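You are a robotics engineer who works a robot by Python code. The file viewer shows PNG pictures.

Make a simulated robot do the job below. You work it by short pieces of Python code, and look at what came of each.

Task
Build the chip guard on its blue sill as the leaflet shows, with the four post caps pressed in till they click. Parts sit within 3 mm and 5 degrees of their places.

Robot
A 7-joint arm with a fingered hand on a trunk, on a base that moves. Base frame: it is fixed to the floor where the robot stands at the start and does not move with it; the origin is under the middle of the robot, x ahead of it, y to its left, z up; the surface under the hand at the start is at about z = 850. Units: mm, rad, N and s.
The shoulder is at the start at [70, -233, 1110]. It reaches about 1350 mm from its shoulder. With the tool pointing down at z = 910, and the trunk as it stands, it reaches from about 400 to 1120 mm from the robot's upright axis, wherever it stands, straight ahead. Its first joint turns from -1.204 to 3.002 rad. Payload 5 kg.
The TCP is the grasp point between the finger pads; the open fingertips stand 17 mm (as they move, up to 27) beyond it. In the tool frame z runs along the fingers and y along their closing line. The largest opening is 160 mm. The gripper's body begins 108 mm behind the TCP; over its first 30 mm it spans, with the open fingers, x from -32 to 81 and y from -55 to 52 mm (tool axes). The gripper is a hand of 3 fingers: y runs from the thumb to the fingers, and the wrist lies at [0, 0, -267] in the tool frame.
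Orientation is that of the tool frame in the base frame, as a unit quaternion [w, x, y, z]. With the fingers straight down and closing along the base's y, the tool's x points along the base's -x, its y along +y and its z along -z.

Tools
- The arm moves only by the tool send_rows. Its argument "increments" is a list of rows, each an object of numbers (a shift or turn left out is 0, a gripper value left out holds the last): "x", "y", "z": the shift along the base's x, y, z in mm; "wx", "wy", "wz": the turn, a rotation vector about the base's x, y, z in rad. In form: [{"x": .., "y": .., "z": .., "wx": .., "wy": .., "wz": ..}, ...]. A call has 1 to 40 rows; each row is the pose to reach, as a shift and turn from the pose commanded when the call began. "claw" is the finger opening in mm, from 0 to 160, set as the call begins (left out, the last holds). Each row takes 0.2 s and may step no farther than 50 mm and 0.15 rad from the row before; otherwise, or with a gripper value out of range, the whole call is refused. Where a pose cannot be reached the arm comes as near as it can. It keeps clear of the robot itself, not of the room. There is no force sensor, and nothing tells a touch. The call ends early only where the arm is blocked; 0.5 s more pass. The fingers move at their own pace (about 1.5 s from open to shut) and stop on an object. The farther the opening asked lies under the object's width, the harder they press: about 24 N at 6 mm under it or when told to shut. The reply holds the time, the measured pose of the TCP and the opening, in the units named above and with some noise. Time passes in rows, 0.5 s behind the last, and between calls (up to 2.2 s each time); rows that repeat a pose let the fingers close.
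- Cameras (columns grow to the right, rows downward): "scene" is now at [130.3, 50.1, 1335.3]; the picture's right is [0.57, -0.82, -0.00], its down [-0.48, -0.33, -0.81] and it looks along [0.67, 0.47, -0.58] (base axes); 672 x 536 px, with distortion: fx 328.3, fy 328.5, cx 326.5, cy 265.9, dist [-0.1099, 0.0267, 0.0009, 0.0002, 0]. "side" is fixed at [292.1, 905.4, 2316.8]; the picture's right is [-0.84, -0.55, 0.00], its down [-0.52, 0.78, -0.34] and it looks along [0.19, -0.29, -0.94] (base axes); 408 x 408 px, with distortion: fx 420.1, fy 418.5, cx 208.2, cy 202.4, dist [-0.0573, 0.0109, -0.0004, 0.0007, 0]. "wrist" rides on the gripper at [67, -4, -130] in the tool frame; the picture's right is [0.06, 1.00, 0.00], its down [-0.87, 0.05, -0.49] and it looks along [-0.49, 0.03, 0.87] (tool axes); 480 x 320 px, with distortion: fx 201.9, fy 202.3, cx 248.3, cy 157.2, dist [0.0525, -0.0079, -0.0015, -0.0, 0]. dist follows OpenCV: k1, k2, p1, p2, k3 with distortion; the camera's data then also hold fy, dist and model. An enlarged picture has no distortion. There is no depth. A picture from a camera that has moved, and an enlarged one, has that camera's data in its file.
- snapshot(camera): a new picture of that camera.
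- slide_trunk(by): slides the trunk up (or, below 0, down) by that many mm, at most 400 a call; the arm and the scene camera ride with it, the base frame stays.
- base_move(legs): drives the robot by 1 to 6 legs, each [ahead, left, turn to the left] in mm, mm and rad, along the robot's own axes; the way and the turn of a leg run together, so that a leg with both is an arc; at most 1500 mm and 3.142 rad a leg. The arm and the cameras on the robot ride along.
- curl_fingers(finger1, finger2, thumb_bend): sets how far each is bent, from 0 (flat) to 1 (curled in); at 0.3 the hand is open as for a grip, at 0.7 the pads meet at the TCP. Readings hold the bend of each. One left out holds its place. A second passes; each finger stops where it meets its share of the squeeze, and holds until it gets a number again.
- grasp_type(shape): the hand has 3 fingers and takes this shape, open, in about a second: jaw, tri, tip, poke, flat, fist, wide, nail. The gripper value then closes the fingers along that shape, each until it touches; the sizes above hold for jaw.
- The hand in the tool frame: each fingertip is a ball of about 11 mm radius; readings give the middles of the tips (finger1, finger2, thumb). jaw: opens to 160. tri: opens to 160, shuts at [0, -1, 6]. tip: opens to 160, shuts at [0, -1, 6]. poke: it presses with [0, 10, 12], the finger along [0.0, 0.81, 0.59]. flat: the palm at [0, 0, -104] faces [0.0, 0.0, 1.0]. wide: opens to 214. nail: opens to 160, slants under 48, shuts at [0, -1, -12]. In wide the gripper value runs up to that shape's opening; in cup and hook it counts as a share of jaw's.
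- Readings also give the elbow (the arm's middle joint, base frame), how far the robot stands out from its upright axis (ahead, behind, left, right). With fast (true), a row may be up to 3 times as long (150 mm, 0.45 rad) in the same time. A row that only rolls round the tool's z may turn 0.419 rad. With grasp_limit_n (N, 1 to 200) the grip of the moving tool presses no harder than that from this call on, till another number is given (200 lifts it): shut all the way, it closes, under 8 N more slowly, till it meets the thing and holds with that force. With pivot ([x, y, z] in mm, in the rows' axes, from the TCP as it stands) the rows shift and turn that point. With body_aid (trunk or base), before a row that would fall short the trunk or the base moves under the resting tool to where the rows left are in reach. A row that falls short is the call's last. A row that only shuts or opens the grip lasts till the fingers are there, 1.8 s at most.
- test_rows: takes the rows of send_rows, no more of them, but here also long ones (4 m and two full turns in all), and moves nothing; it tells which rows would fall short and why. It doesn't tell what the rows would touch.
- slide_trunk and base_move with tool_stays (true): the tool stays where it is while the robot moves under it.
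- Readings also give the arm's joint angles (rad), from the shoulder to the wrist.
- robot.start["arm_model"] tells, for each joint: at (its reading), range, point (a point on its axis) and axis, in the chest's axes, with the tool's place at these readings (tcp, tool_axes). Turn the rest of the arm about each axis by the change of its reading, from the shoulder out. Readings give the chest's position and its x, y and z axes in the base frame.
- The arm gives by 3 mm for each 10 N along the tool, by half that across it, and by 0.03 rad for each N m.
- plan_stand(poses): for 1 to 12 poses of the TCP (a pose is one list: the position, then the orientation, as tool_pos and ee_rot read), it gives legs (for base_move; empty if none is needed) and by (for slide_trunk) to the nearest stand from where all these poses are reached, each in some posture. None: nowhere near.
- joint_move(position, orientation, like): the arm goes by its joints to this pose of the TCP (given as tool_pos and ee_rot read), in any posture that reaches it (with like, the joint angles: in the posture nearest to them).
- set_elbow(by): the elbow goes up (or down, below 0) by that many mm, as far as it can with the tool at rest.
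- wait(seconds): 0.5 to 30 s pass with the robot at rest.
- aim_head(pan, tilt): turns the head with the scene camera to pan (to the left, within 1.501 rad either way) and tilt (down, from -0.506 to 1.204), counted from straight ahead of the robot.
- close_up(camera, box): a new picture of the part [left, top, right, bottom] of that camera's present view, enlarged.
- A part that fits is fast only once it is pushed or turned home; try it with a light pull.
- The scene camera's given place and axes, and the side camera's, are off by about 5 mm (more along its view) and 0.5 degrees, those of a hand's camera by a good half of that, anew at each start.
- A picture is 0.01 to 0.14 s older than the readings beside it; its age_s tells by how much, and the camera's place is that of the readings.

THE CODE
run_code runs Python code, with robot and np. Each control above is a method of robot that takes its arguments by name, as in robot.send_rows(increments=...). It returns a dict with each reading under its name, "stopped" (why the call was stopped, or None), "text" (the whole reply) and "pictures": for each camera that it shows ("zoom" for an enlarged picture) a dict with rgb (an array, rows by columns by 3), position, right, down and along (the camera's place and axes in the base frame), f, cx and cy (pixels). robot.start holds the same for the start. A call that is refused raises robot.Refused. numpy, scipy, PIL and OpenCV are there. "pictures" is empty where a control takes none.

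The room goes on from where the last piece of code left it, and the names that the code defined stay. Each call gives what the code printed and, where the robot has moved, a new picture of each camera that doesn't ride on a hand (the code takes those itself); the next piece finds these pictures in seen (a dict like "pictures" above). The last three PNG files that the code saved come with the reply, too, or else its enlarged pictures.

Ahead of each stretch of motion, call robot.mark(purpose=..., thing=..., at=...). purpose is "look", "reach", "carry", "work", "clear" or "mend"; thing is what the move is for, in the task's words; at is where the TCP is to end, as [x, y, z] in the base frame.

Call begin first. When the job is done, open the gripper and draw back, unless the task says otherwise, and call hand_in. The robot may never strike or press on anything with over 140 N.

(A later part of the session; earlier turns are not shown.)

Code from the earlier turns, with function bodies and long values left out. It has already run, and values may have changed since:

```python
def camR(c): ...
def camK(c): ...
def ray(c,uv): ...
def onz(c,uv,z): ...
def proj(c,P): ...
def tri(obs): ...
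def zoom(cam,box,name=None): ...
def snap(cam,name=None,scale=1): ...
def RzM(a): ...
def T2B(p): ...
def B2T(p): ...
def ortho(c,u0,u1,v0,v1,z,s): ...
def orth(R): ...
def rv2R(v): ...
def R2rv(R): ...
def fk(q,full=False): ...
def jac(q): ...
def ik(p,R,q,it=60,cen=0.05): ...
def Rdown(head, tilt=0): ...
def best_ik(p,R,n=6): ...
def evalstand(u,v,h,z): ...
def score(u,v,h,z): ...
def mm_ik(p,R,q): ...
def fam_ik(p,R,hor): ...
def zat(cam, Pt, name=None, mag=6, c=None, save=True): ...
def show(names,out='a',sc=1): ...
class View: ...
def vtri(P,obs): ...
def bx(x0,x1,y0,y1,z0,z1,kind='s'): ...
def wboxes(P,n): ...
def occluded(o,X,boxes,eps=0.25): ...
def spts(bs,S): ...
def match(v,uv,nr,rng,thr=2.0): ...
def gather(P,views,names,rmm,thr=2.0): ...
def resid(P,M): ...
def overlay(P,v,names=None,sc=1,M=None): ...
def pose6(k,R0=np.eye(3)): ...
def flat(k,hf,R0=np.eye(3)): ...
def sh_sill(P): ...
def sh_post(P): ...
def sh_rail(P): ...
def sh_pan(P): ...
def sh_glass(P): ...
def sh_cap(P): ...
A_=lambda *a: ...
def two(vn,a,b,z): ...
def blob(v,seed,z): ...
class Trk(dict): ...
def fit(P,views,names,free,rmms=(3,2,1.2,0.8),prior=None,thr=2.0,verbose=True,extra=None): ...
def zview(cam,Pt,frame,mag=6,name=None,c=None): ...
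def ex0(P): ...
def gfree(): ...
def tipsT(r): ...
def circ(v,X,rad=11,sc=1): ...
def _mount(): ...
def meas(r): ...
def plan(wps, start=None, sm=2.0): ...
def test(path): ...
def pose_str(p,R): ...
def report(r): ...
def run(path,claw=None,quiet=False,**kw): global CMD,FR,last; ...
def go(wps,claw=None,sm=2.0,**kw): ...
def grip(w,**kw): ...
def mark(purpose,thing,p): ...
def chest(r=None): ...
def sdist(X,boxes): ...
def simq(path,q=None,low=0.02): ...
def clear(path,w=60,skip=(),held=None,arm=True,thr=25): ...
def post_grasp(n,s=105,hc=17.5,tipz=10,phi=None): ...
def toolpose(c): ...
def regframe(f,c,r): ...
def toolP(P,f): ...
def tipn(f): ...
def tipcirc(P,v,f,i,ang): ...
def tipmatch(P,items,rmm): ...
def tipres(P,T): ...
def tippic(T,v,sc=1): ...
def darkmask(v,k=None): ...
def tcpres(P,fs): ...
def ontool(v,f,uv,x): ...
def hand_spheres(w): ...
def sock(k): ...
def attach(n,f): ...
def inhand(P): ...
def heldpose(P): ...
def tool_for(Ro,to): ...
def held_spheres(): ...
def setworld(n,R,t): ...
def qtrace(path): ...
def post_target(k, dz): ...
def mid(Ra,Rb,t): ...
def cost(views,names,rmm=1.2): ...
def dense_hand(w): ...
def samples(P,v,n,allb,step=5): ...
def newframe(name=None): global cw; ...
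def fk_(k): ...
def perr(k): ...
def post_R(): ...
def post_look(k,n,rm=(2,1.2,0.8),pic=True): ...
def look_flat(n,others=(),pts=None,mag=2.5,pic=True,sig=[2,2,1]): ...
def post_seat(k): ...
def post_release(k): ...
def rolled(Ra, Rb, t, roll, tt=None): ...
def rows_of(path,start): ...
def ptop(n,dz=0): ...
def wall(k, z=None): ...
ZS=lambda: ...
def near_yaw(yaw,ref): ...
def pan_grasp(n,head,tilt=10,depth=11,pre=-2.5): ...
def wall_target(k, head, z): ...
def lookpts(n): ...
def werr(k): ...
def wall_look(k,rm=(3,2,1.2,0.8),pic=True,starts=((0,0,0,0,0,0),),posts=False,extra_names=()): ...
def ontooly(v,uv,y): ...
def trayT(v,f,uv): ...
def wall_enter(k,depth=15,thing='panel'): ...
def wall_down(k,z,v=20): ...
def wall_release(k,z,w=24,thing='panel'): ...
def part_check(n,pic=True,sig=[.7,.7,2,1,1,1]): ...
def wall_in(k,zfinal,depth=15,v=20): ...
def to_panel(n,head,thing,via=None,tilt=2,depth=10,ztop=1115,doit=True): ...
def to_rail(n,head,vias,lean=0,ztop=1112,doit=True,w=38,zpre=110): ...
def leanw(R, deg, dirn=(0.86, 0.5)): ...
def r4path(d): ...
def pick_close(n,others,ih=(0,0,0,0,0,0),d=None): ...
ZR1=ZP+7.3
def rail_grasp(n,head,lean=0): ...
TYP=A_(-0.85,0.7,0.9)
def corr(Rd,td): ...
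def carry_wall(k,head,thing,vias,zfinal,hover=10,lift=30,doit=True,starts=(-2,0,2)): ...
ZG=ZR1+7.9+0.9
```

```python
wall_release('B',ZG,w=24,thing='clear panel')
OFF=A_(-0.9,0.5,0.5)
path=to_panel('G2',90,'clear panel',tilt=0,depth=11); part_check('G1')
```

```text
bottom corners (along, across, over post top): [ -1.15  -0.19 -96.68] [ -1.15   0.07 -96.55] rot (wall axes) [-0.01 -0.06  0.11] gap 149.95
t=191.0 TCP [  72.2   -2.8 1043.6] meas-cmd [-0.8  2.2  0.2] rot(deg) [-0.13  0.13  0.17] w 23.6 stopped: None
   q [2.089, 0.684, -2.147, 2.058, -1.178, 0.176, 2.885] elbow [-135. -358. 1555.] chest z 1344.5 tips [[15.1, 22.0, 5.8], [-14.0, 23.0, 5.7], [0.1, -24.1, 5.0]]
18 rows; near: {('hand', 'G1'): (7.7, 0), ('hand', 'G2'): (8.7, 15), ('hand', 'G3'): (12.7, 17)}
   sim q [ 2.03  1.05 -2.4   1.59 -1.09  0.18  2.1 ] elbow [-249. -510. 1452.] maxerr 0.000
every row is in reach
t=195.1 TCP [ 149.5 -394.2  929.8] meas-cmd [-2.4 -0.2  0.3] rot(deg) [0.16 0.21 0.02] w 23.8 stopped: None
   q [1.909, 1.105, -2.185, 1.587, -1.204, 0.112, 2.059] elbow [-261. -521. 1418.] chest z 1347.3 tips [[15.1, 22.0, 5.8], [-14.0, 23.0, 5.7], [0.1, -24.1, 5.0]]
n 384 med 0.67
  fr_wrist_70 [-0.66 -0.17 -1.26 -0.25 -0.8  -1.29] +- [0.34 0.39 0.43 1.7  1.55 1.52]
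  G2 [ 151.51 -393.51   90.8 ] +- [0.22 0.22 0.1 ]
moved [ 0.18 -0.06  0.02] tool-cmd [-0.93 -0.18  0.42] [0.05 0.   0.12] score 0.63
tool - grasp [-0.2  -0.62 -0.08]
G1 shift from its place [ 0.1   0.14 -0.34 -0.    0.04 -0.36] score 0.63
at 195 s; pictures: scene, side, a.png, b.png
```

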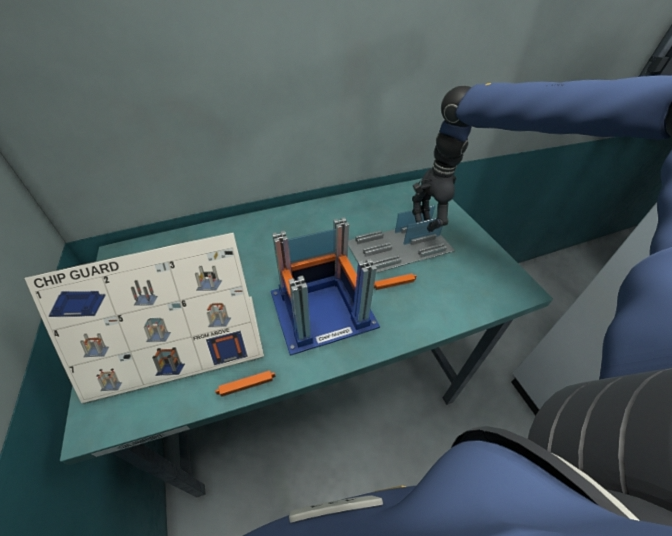

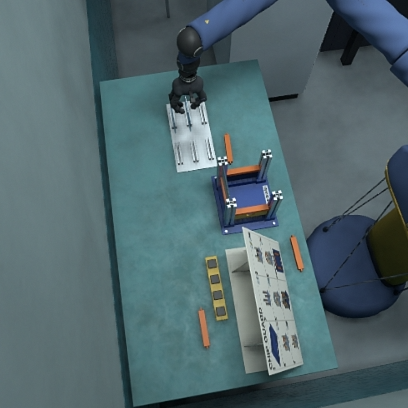

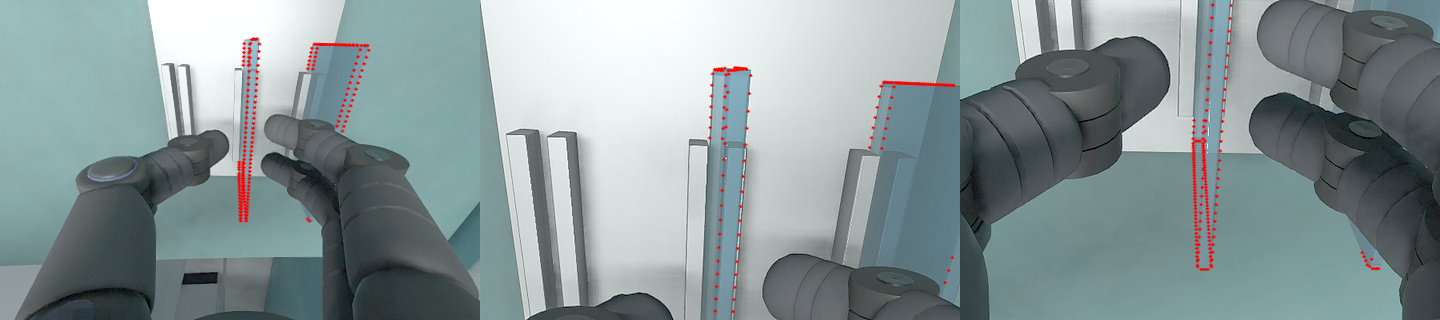

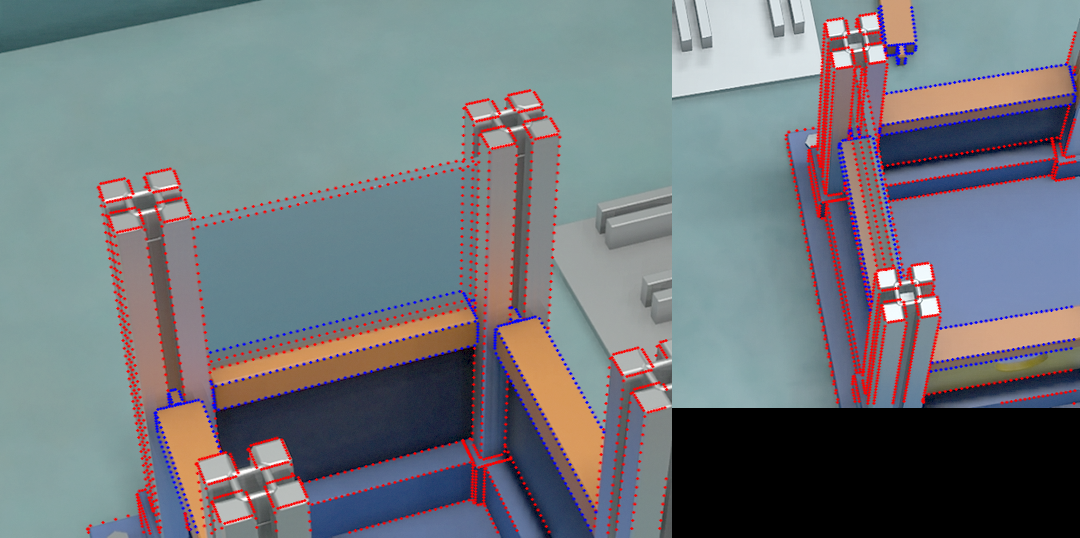

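```python
pick_close('G2',['G3','R3'],ih=(0,0,0,0.6,0.3,0))
vs=carry_wall('L',180,'clear panel',[(135,-375,-115,0.03),(60,-190,30,0.6)],ZG)
```

```text
t=196.7 TCP [ 149.5 -393.9  929.4] meas-cmd [-2.4  0.  -0.1] rot(deg) [0.05 0.16 0.16] w 1.0 stopped: None
   q [1.909, 1.105, -2.185, 1.588, -1.204, 0.112, 2.059] elbow [-261. -521. 1418.] chest z 1347.2 tips [[15.3, 10.0, 5.6], [-14.3, 10.8, 5.7], [0.5, -11.7, 3.6]]
n 273 med 0.66
  ih [-0.02  0.13  0.29  0.6   0.31 -0.26] +- [0.21 0.08 0.79 0.17 0.38 0.1 ]
score 0.66 in hand [ 0.65 -4.74 73.51]
21 rows; near: {('hand', 'G3'): (20.2, 0), ('held', 'rack'): (-11.7, 0), ('held', 'table'): (8.0, 0), ('held', 'B'): (34.0, 15), ('held', 'C'): (8.7, 20), ('held', 'D'): (9.0, 20), ('held', 'G1'): (27.9, 20)}
   sim q [ 2.13  0.69 -1.92  2.16 -1.27  0.36  1.5 ] elbow [-145. -364. 1576.] maxerr 0.000
every row is in reach
t=201.4 TCP [  -4.    69.2 1150.5] meas-cmd [-1.1  0.6  1. ] rot(deg) [ 0.18 -0.04 -0.13] w 1.0 stopped: None
   q [2.225, 0.667, -2.028, 2.182, -1.169, 0.384, 1.525] elbow [-163. -349. 1612.] chest z 1344.0 tips [[15.3, 10.0, 5.6], [-14.7, 9.7, 5.5], [0.5, -11.7, 3.6]]
  start (0, 0, 0, -2, 0, 0) [-0.19  0.1  -0.46  1.09  0.21 -0.23] 0.65
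  start (0, 0, 0, 0, 0, 0) [-0.15  0.1  -0.06  1.34  0.17 -0.11] 0.67
  start (0, 0, 0, 2, 0, 0) [-0.14  0.1  -0.06  1.34  0.17 -0.11] 0.671
n 4318 med 0.58
  ih [-0.16  0.16 -0.03  1.37  0.17 -0.09] +- [0.15 0.08 0.45 0.08 0.22 0.07]
  fr_wrist_72 [-0.19  0.36  0.77 -0.87  0.36 -1.12] +- [0.19 0.3  0.31 0.99 0.71 0.78]
  fr_scene_72 [-0.27 -0.14 -0.1   0.04 -0.38 -0.21] +- [0.24 0.31 0.25 0.38 0.3  0.32]
bottom corners (along, across, over post top): [1.06 0.42 9.56] [ 1.05 -0.47 10.77] rot (wall axes) [-0.02 -0.52 -0.38] gap 149.64
tool-cmd [-0.55  0.69  1.11] score 0.68
at 201 s; pictures: scene, side, b.png, a.png
```

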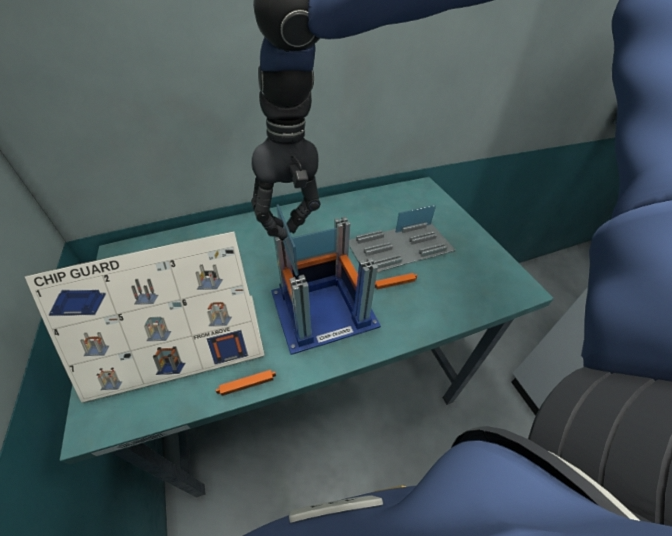

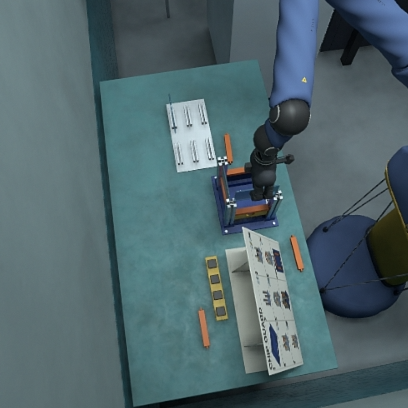

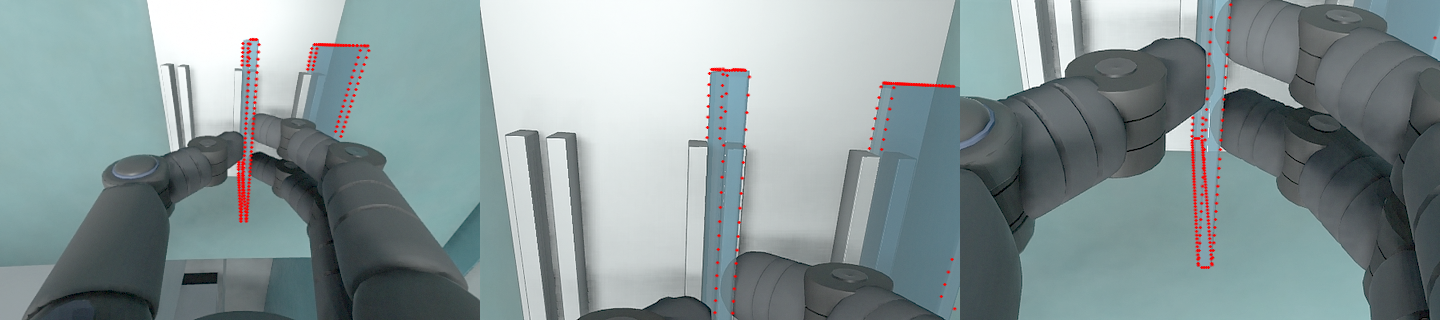

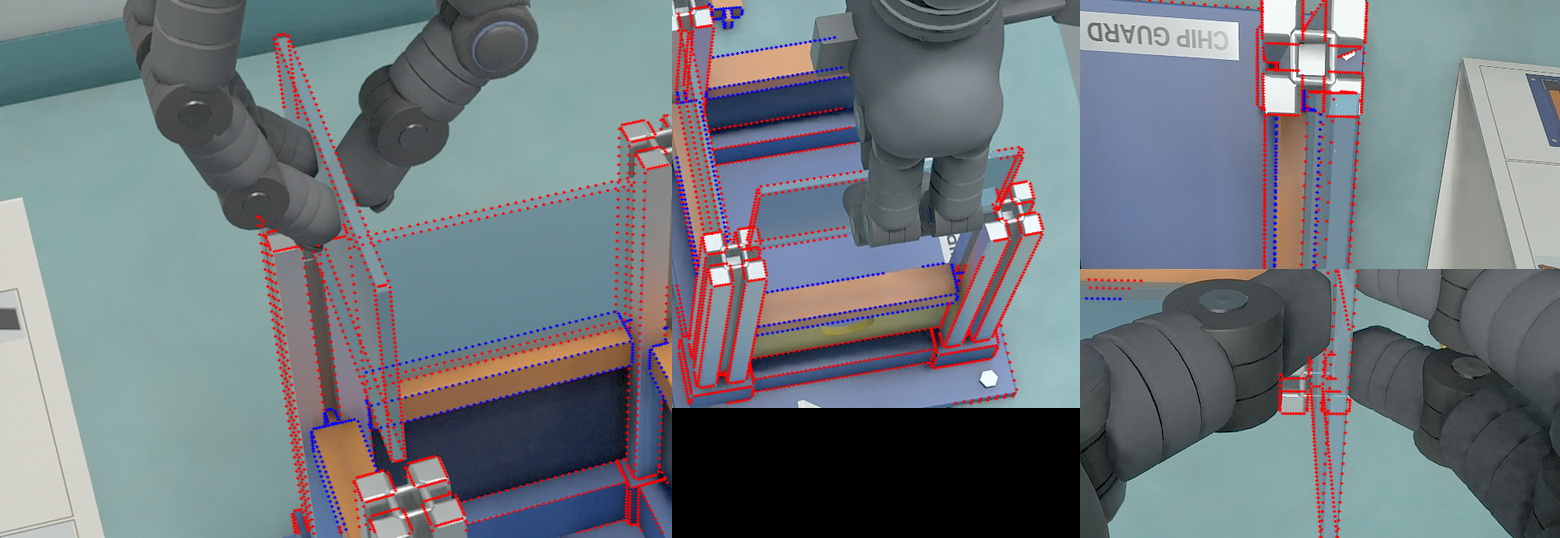

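```python
ok=wall_in('L',ZG-0.5,depth=15,v=18)
```

```text
bottom corners (along, across, over post top): [1.06 0.42 9.56] [ 1.05 -0.47 10.77] rot (wall axes) [-0.02 -0.52 -0.38] gap 149.64
t=202.8 TCP [  -4.4   68.5 1125.8] meas-cmd [-1.2 -0.2  1.4] rot(deg) [ 0.37 -0.04 -0.02] w 0.3 stopped: None
   q [2.185, 0.667, -2.037, 2.182, -1.157, 0.353, 1.513] elbow [-154. -349. 1594.] chest z 1344.0 tips [[15.3, 10.0, 5.6], [-14.7, 9.7, 5.5], [0.5, -11.7, 3.6]]
n 4571 med 0.59
  ih [-0.1   0.14  0.51  1.16  0.27 -0.13] +- [0.16 0.07 0.42 0.08 0.25 0.07]
  fr_wrist_73 [-0.45  0.28 -0.49  0.19 -1.12 -1.17] +- [0.18 0.28 0.25 1.05 0.72 0.69]
  fr_scene_73 [-0.39 -0.1  -0.09  0.04 -0.46 -0.27] +- [0.23 0.3  0.25 0.37 0.29 0.32]
bottom corners (along, across, over post top): [  0.18   0.36 -14.98] [  0.18   0.61 -15.4 ] rot (wall axes) [0.46 0.18 0.1 ] gap 149.64
tool-cmd [-0.24  0.59  1.39] score 0.68
entered True 15.2
bottom corners (along, across, over post top): [  0.18   0.36 -14.98] [  0.18   0.61 -15.4 ] rot (wall axes) [0.46 0.18 0.1 ] gap 149.64
t=204.7 TCP [  -4.5   70.2 1043.9] meas-cmd [-1.1  1.6  0.8] rot(deg) [ 0.13 -0.07  0.07] w 0.3 stopped: None
   q [2.077, 0.646, -2.094, 2.192, -1.103, 0.204, 1.518] elbow [-118. -339. 1557.] chest z 1347.1 tips [[15.3, 10.0, 5.6], [-14.7, 9.7, 5.5], [0.5, -11.7, 3.6]]
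n 4607 med 0.58
  ih [ 1.06  0.02 -0.33  1.04  0.93 -0.09] +- [0.73 0.08 0.47 0.11 0.49 0.09]
  fr_wrist_74 [-0.72  0.07 -0.58 -2.16 -0.04 -0.36] +- [0.15 0.22 0.22 0.83 0.74 0.63]
  fr_scene_74 [-0.43 -0.08 -0.22 -0.02 -0.53 -0.11] +- [0.22 0.3  0.25 0.37 0.28 0.35]
bottom corners (along, across, over post top): [ -2.69  -0.02 -95.09] [ -2.7    0.31 -96.57] rot (wall axes) [-0.06  0.63  0.14] gap 149.64
tool-cmd [-1.21  1.14  1.3 ] score 0.63
over its place 0.8880700695418682
at 205 s; pictures: scene, side, a.png
```

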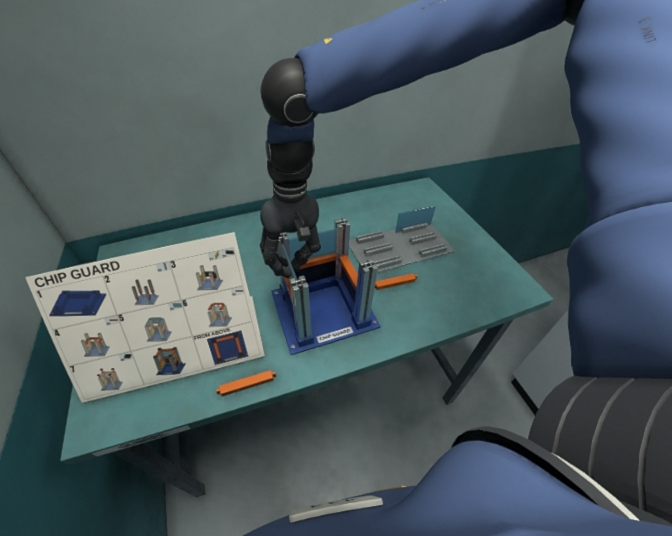

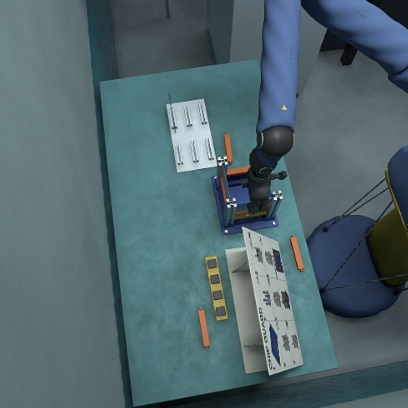

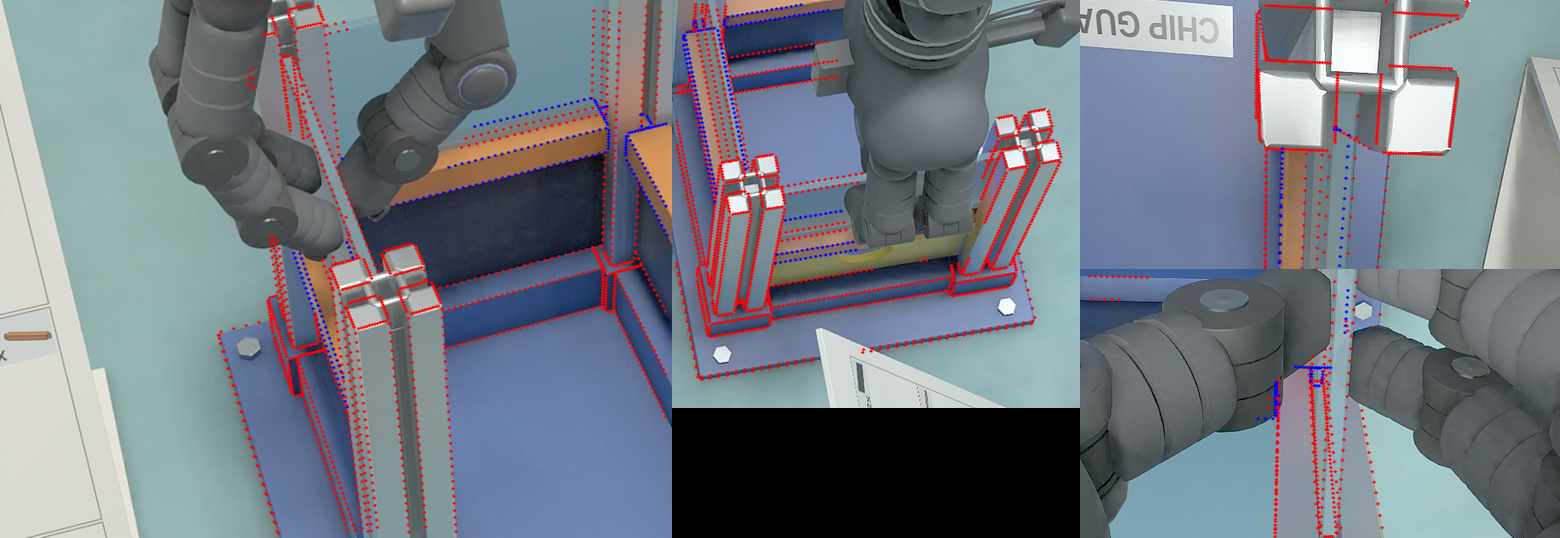

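```python
wall_release('L',ZG,w=24,thing='clear panel')
path=to_panel('G3',90,'clear panel',tilt=0,depth=11,via=A_(110,-170,1120)); part_check('G2')
```

```text
bottom corners (along, across, over post top): [ -2.69  -0.02 -95.09] [ -2.7    0.31 -96.57] rot (wall axes) [-0.06  0.63  0.14] gap 149.64
t=205.9 TCP [  -4.7   70.  1043.4] meas-cmd [-1.3  1.4  0.3] rot(deg) [ 0.13 -0.07  0.07] w 23.5 stopped: None
   q [2.075, 0.646, -2.094, 2.192, -1.103, 0.202, 1.518] elbow [-118. -339. 1557.] chest z 1347.0 tips [[15.2, 22.2, 5.9], [-15.3, 21.2, 5.5], [0.2, -24.0, 4.9]]
21 rows; near: {('hand', 'G2'): (8.8, 0), ('hand', 'G3'): (8.7, 19)}
   sim q [ 1.92  0.97 -2.29  1.42 -1.11  0.23  2.04] elbow [-203. -481. 1438.] maxerr 0.000
every row is in reach
t=210.7 TCP [ 211.1 -392.5  930.6] meas-cmd [-0.9  0.8  1.1] rot(deg) [0.2  0.1  0.14] w 23.8 stopped: None
   q [1.848, 1.005, -2.149, 1.421, -1.197, 0.168, 2.007] elbow [-212. -487. 1420.] chest z 1347.0 tips [[15.2, 22.2, 5.9], [-15.3, 21.2, 5.5], [0.2, -24.0, 4.9]]
n 272 med 0.72
  fr_wrist_76 [-0.43 -0.44  0.23  0.02 -0.85 -0.78] +- [0.4  0.48 0.51 1.86 1.62 1.69]
  G3 [ 211.46 -392.7    90.78] +- [0.34 0.34 0.11]
moved [0.04 0.07 0.02] tool-cmd [-0.77  0.39  1.42] [0.11 0.01 0.18] score 0.63
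tool - grasp [ 0.09 -0.18  0.92]
G2 shift from its place [-0.06  0.15 -0.02  0.32  0.29  0.07] score 0.7
at 211 s; pictures: scene, side, a.png, b.png
```

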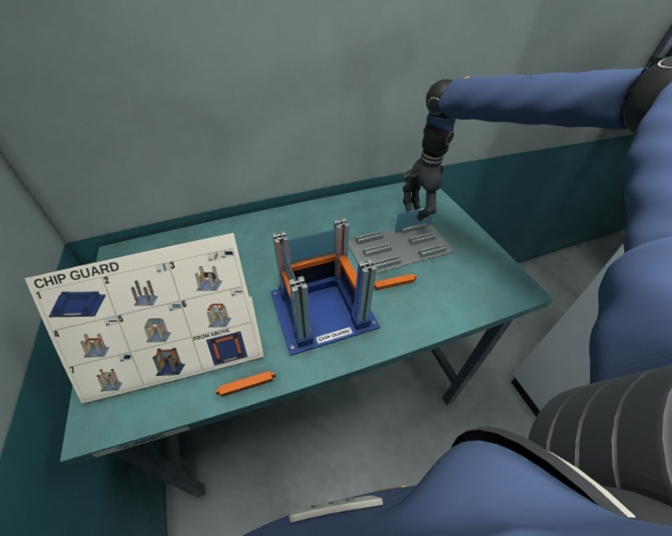

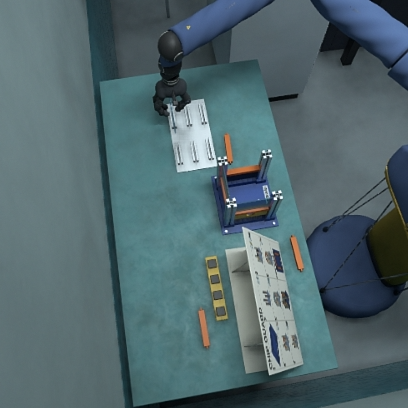

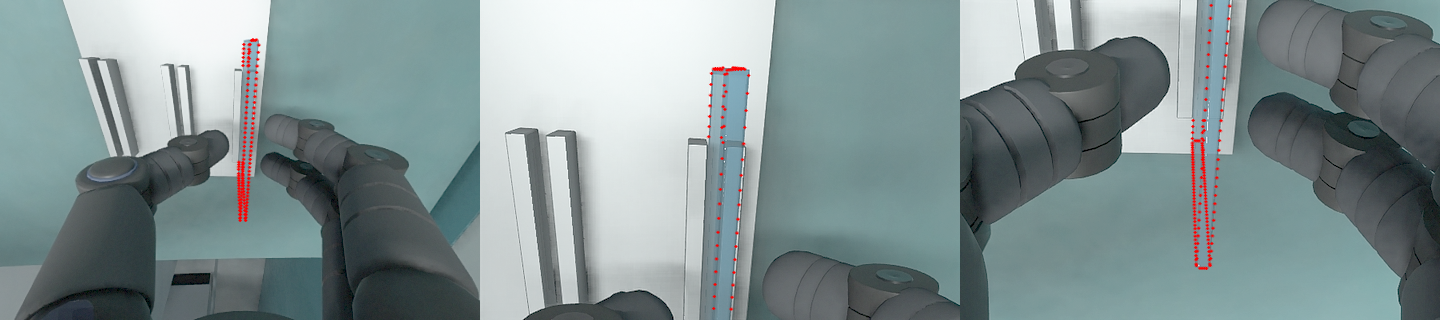

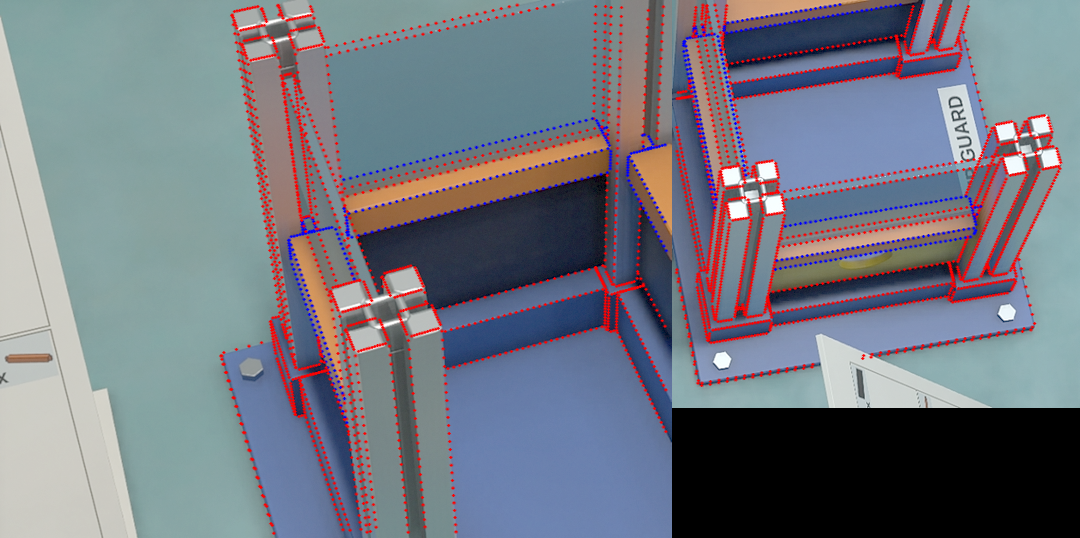

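```python
pick_close('G3',['R3','sill'],ih=(0,0,0,0.7,0,0))
vs=carry_wall('R',180,'clear panel',[(170,-345,-90,0.2),(50,-190,28,0.72)],ZG)
```

```text
t=212.3 TCP [ 211.2 -392.5  930.3] meas-cmd [-0.8  0.7  0.8] rot(deg) [0.31 0.15 0.19] w 2.4 stopped: None
   q [1.848, 1.005, -2.149, 1.421, -1.196, 0.168, 2.007] elbow [-212. -487. 1420.] chest z 1347.0 tips [[14.9, 10.7, 6.0], [-14.9, 9.3, 5.7], [0.1, -11.2, 4.6]]
no edges
n 272 med 0.52
  ih [-0.27  0.13 -0.05  0.44 -0.33 -0.1 ] +- [0.23 0.08 0.79 0.16 0.4  0.1 ]
score 0.6 in hand [-0.36 -5.08 74.77]
18 rows; near: {('held', 'rack'): (-11.6, 0), ('held', 'table'): (6.8, 0), ('held', 'A'): (9.4, 17), ('held', 'B'): (9.3, 17), ('held', 'G1'): (28.2, 17)}
   sim q [ 2.2   0.93 -2.01  2.16 -1.36  0.38  1.21] elbow [-233. -471. 1544.] maxerr 0.000
every row is in reach
t=216.2 TCP [  -3.   -79.8 1152. ] meas-cmd [-1.6  1.1  1.2] rot(deg) [-0.23  0.26 -0.15] w 1.9 stopped: None
   q [2.306, 0.904, -2.138, 2.171, -1.286, 0.41, 1.232] elbow [-245. -455. 1580.] chest z 1344.3 tips [[14.9, 10.7, 6.0], [-14.9, 9.3, 5.7], [0.1, -11.2, 4.6]]
  start (0, 0, 0, -2, 0, 0) [ 1.05  0.59 -2.17  0.23  0.05 -0.18] 0.51
  start (0, 0, 0, 0, 0, 0) [-0.21  0.31 -1.31  1.27 -0.45 -0.32] 0.636
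  start (0, 0, 0, 2, 0, 0) [-0.2   0.31 -1.31  1.27 -0.46 -0.32] 0.638
n 3950 med 0.57
  ih [-0.13  0.33 -1.33  1.27 -0.41 -0.29] +- [0.17 0.08 0.34 0.09 0.19 0.07]
  fr_wrist_78 [ 0.2  -0.55 -0.5  -0.76  0.32 -0.92] +- [0.2  0.25 0.26 0.77 0.64 0.83]
  fr_scene_78 [-0.2  -0.26 -0.36  0.08 -0.28 -0.1 ] +- [0.25 0.31 0.25 0.39 0.32 0.33]
bottom corners (along, across, over post top): [-0.64 -0.48 12.07] [-0.64 -0.18 11.66] rot (wall axes) [-0.24  0.17  0.13] gap 149.92
tool-cmd [-1.14  0.58  1.47] score 0.64
at 216 s; pictures: scene, side, b.png, a.png
```

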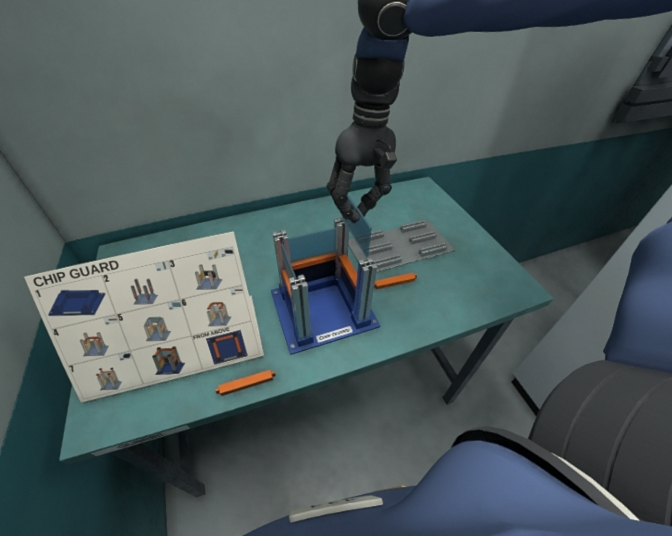

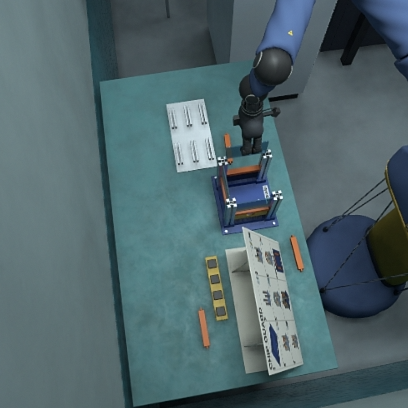

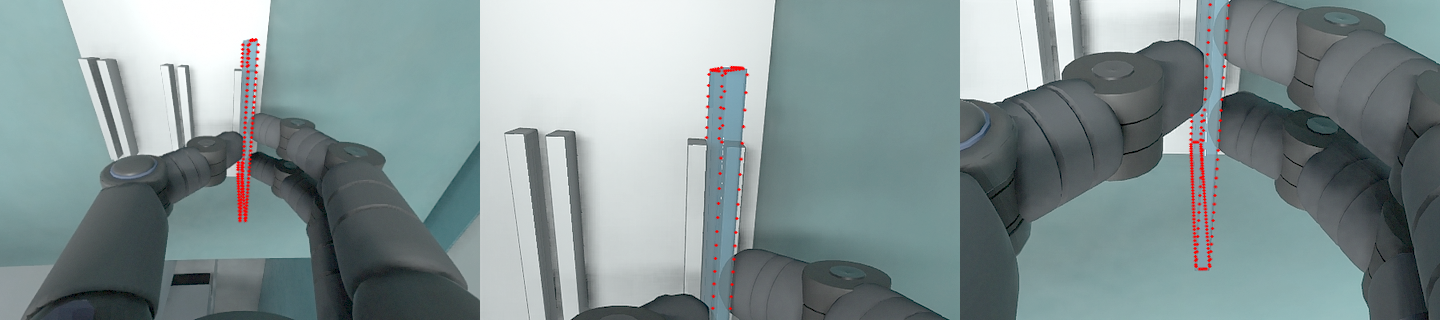

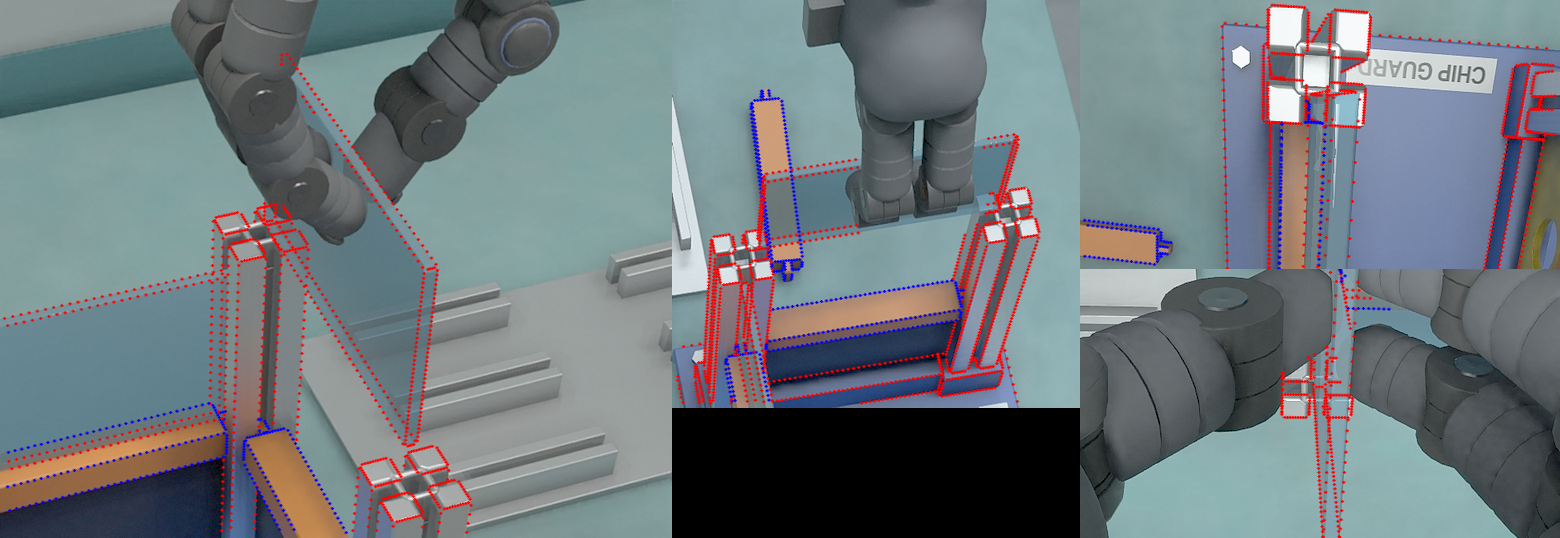

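```python
ok=wall_in('R',ZG-0.5,depth=15,v=18)
```

```text
bottom corners (along, across, over post top): [-0.64 -0.48 12.07] [-0.64 -0.18 11.66] rot (wall axes) [-0.24  0.17  0.13] gap 149.92
t=217.9 TCP [  -2.2  -79.9 1125.1] meas-cmd [-1.1  1.   1. ] rot(deg) [-0.06 -0.1   0.11] w 1.9 stopped: None
   q [2.262, 0.916, -2.143, 2.183, -1.26, 0.354, 1.237] elbow [-241. -455. 1564.] chest z 1344.5 tips [[14.9, 10.7, 6.0], [-14.9, 9.3, 5.7], [0.1, -11.2, 4.6]]
n 4134 med 0.58
  ih [-0.35  0.33 -1.26  1.25 -0.11 -0.28] +- [0.17 0.08 0.31 0.09 0.22 0.08]
  fr_wrist_79 [-0.1   0.96 -1.11 -0.72 -0.12 -2.09] +- [0.17 0.23 0.21 0.81 0.6  0.76]
  fr_scene_79 [-0.26 -0.2  -0.36  0.03 -0.27 -0.07] +- [0.25 0.31 0.25 0.39 0.32 0.34]
bottom corners (along, across, over post top): [  0.37   0.27 -15.72] [  0.37   0.24 -15.56] rot (wall axes) [ 0.21 -0.07 -0.01] gap 149.92
tool-cmd [-0.95  0.62  0.74] score 0.63
entered True 15.6
bottom corners (along, across, over post top): [  0.37   0.27 -15.72] [  0.37   0.24 -15.56] rot (wall axes) [ 0.21 -0.07 -0.01] gap 149.92
t=219.8 TCP [  -3.5  -81.3 1044.4] meas-cmd [-2.  -0.4  1. ] rot(deg) [ 0.22 -0.31  0.09] w 1.9 stopped: None
   q [2.149, 0.916, -2.194, 2.192, -1.178, 0.218, 1.239] elbow [-220. -458. 1527.] chest z 1346.1 tips [[14.9, 10.7, 6.0], [-14.9, 9.3, 5.7], [0.1, -11.2, 4.6]]
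n 4297 med 0.63
  ih [-0.31 -0.06 -1.51  0.92  0.56 -0.37] +- [0.2  0.09 0.35 0.1  0.35 0.1 ]
  fr_wrist_80 [ 0.88  0.07 -1.76  3.65 -0.14 -0.75] +- [0.13 0.22 0.25 1.02 0.65 0.7 ]
  fr_scene_80 [-0.25 -0.22 -0.23  0.13 -0.27 -0.12] +- [0.23 0.3  0.24 0.37 0.3  0.37]
bottom corners (along, across, over post top): [ -0.9    0.37 -95.31] [ -0.9    0.84 -96.37] rot (wall axes) [0.54 0.45 0.2 ] gap 149.92
tool-cmd [-1.18  0.95  1.07] score 0.67
over its place 0.5103847660270731
at 220 s; pictures: scene, side, a.png
```

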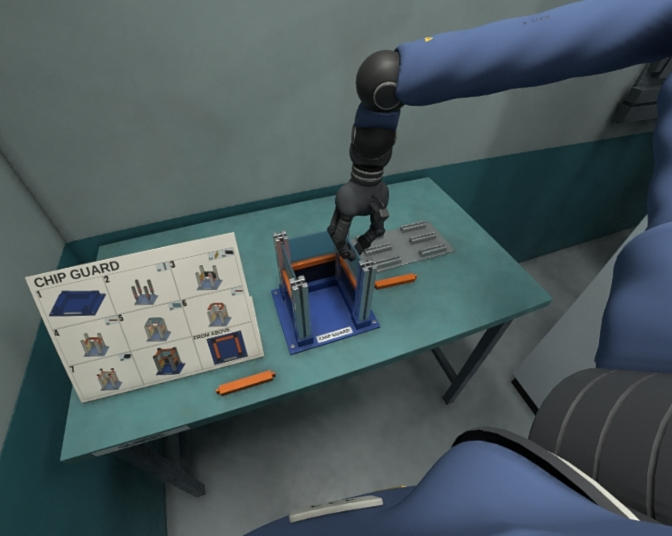

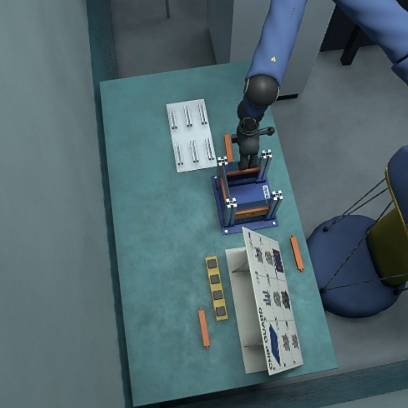

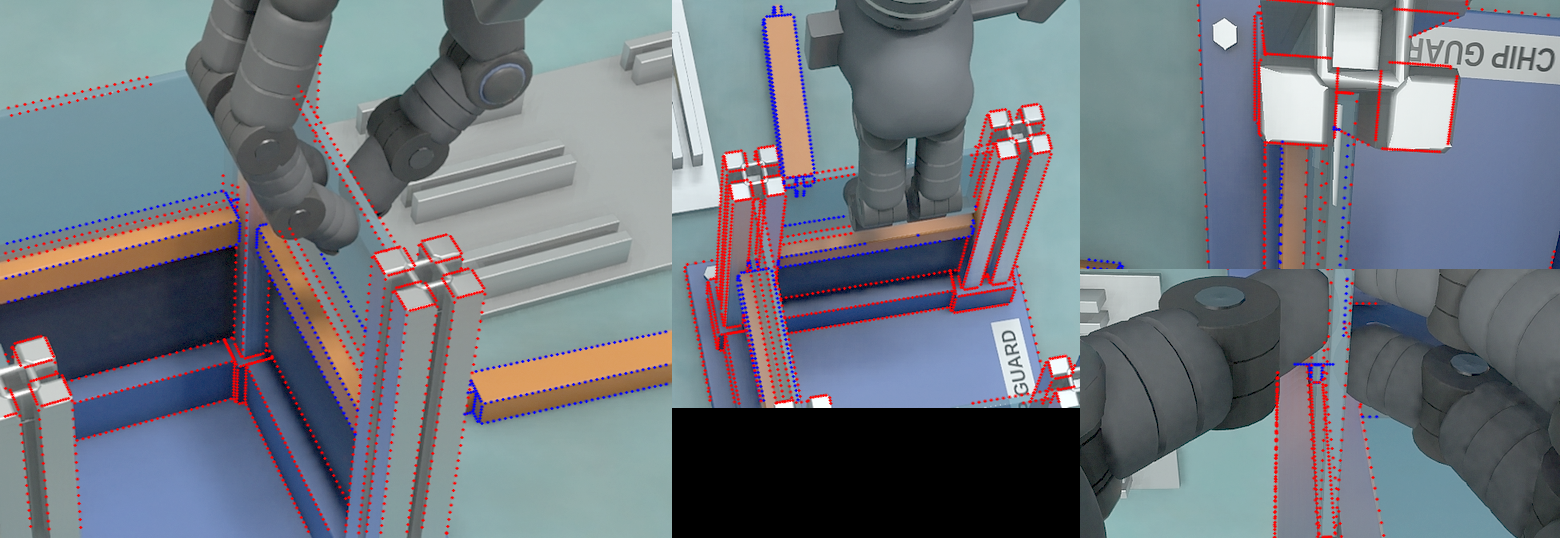

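```python
wall_release('R',ZG,w=36,thing='clear panel')
OFF=A_(-1.0,0.6,0.7)
path=to_rail('R3',90,[(5,-170,1110,0.45),(17,-228,1040,0.85)],w=36,zpre=90,ztop=1105); part_check('G3')
```

```text
bottom corners (along, across, over post top): [ -0.9    0.37 -95.31] [ -0.9    0.84 -96.37] rot (wall axes) [0.54 0.45 0.2 ] gap 149.92
t=221.2 TCP [  -3.   -81.3 1044. ] meas-cmd [-1.5 -0.4  0.6] rot(deg) [ 0.26 -0.2   0.09] w 36.9 stopped: None
   q [2.149, 0.916, -2.194, 2.19, -1.178, 0.216, 1.239] elbow [-220. -458. 1527.] chest z 1346.1 tips [[15.5, 27.7, 6.3], [-14.8, 28.4, 5.7], [-0.3, -30.0, 4.8]]
20 rows; near: {('hand', 'G3'): (15.2, 0), ('hand', 'R3'): (7.2, 19), ('hand', 'rack'): (12.0, 19), ('hand', 'table'): (-0.6, 19)}
   sim q [ 1.91  1.04 -2.31  1.99 -1.1  -0.02  2.55] elbow [-236. -508. 1422.] maxerr 0.000
every row is in reach
t=225.5 TCP [  15.8 -226.4  868.8] meas-cmd [-1.8 -0.5  0.6] rot(deg) [0.06 0.15 0.37] w 37.0 stopped: None
   q [1.831, 1.082, -2.18, 2.005, -1.18, -0.049, 2.543] elbow [-248. -517. 1398.] chest z 1344.2 tips [[15.5, 27.7, 6.3], [-14.8, 28.4, 5.7], [0.8, -29.8, 3.9]]
n 262 med 0.63
  fr_wrist_82 [ 0.2   0.98 -0.36  0.76 -0.18  0.13] +- [0.42 0.44 0.37 1.87 1.86 1.76]
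  R3 [  16.42 -225.57   86.41] +- [0.34 0.34 0.11]
moved [-0.2  -0.22 -0.02] tool-cmd [-1.15  0.86  0.61] [-0.03  0.09  0.32] score 0.86
tool - grasp [ 0.05  0.47 -0.09]
G3 shift from its place [ 0.74  1.22  1.78  0.17 -0.32  0.74] score 0.67
at 226 s; pictures: scene, side, a.png, b.png
```

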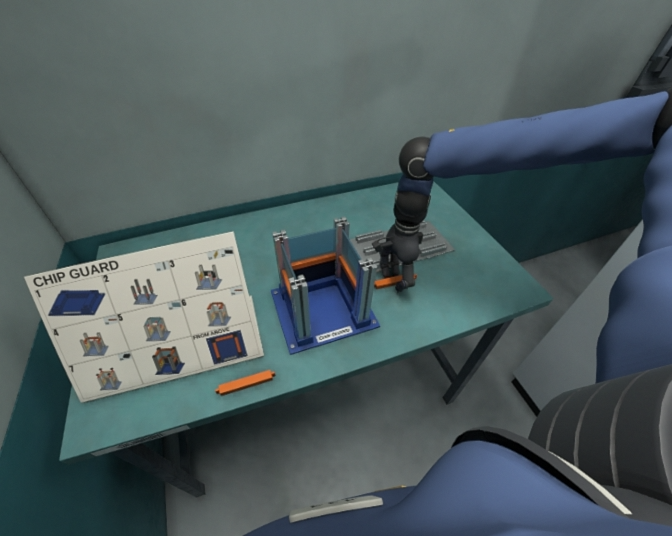

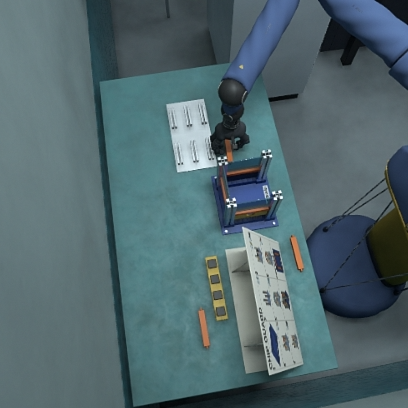

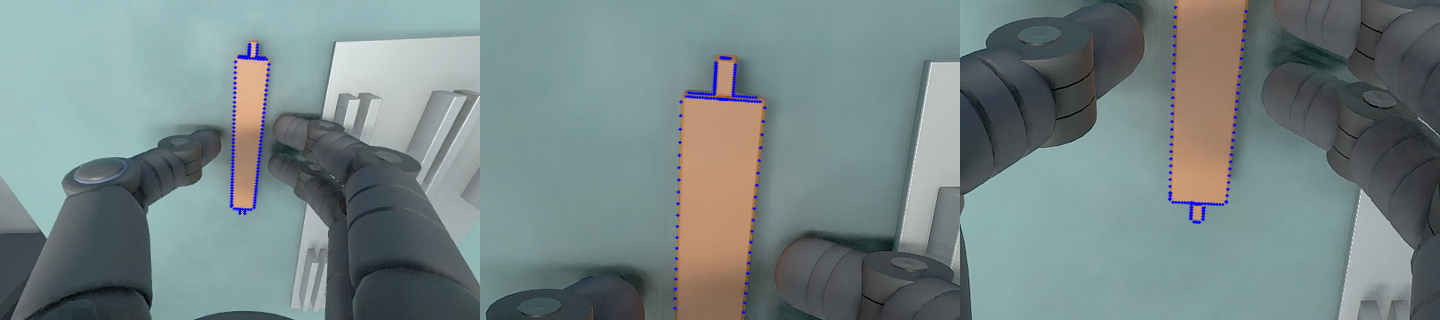

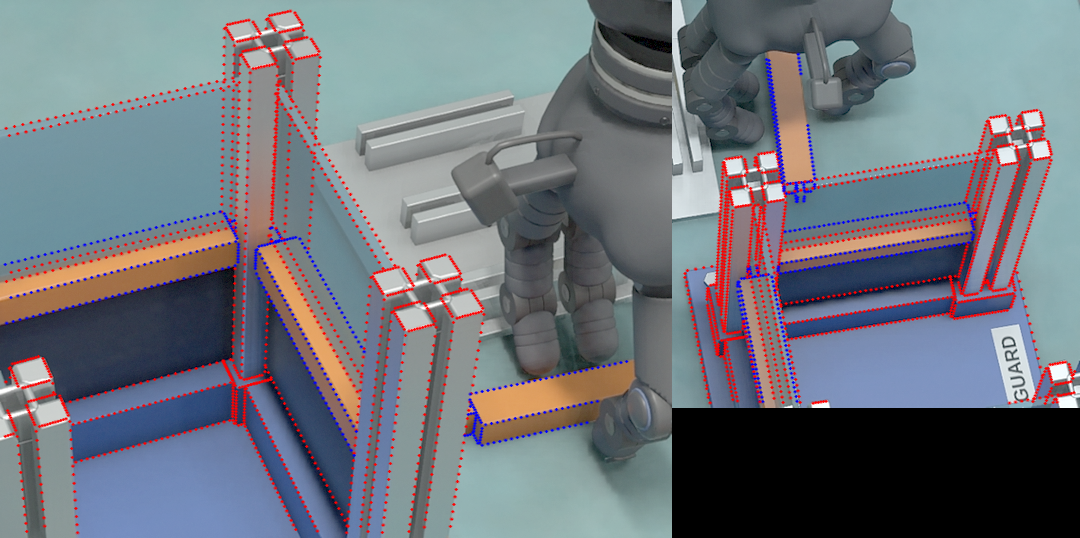

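```python
ZR2=ZG-0.9+80+7.7; print(ZR2)
pick_close('R3',['sill'],ih=(0,0.1,-0.4,1.5,0,0))
vs=carry_wall('R',180,'rail',[(15,-215,-50,0.4),(5,-150,25,0.8)],ZR2,starts=(0,))
```

```text
1057.7264053417578
t=227.4 TCP [  15.7 -226.7  868.7] meas-cmd [-1.9 -0.7  0.5] rot(deg) [0.06 0.15 0.37] w 17.7 stopped: None
   q [1.831, 1.082, -2.18, 2.005, -1.18, -0.049, 2.543] elbow [-248. -517. 1398.] chest z 1344.2 tips [[14.4, 17.0, 6.1], [-14.4, 17.6, 5.6], [0.1, -19.1, 3.6]]
no edges
n 258 med 0.52
  ih [ 0.64 -1.2   0.48 -0.48  0.24 -0.86] +- [0.13 0.08 0.55 0.86 0.5  0.1 ]
score 0.81 in hand [-0.27 -0.71 10.01]
18 rows; near: {('hand', 'rack'): (16.7, 0), ('hand', 'table'): (0.3, 0), ('held', 'sill'): (36.4, 0), ('held', 'table'): (0.7, 0), ('held', 'A'): (9.2, 17), ('held', 'B'): (9.2, 17), ('hand', 'G3'): (28.1, 17), ('held', 'G3'): (23.6, 17), ('held', 'G1'): (28.0, 17), ('hand', 'B'): (39.0, 17)}
   sim q [ 2.12  0.9  -2.04  2.18 -1.35  0.26  1.26] elbow [-208. -457. 1525.] maxerr 0.000
every row is in reach
t=231.5 TCP [  -2.8  -78.9 1094.6] meas-cmd [-0.9  1.4  1.8] rot(deg) [0.39 0.18 0.07] w 17.8 stopped: None
   q [2.217, 0.876, -2.155, 2.196, -1.269, 0.284, 1.279] elbow [-216. -442. 1559.] chest z 1344.0 tips [[14.4, 17.0, 6.1], [-15.3, 16.3, 5.8], [0.1, -19.1, 3.6]]
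n 3583 med 0.58
  ih [ 1.42 -1.29  0.32  2.08 -0.52 -0.84] +- [0.11 0.08 0.25 0.63 0.18 0.08]
  fr_wrist_84 [-0.1  -0.32 -0.41 -0.95  0.85 -2.49] +- [0.16 0.22 0.21 0.9  0.7  0.78]
  fr_scene_84 [-0.21 -0.21 -0.36  0.01 -0.3  -0.15] +- [0.25 0.32 0.26 0.4  0.32 0.36]
bottom corners (along, across, over post top): [-0.59 -0.22  9.51] [-0.59 -0.31 10.78] rot (wall axes) [-0.73 -0.54 -0.04] gap 149.92
tool-cmd [-0.73  0.73  1.29] score 0.81
at 231 s; pictures: scene, side, b.png, a.png
```

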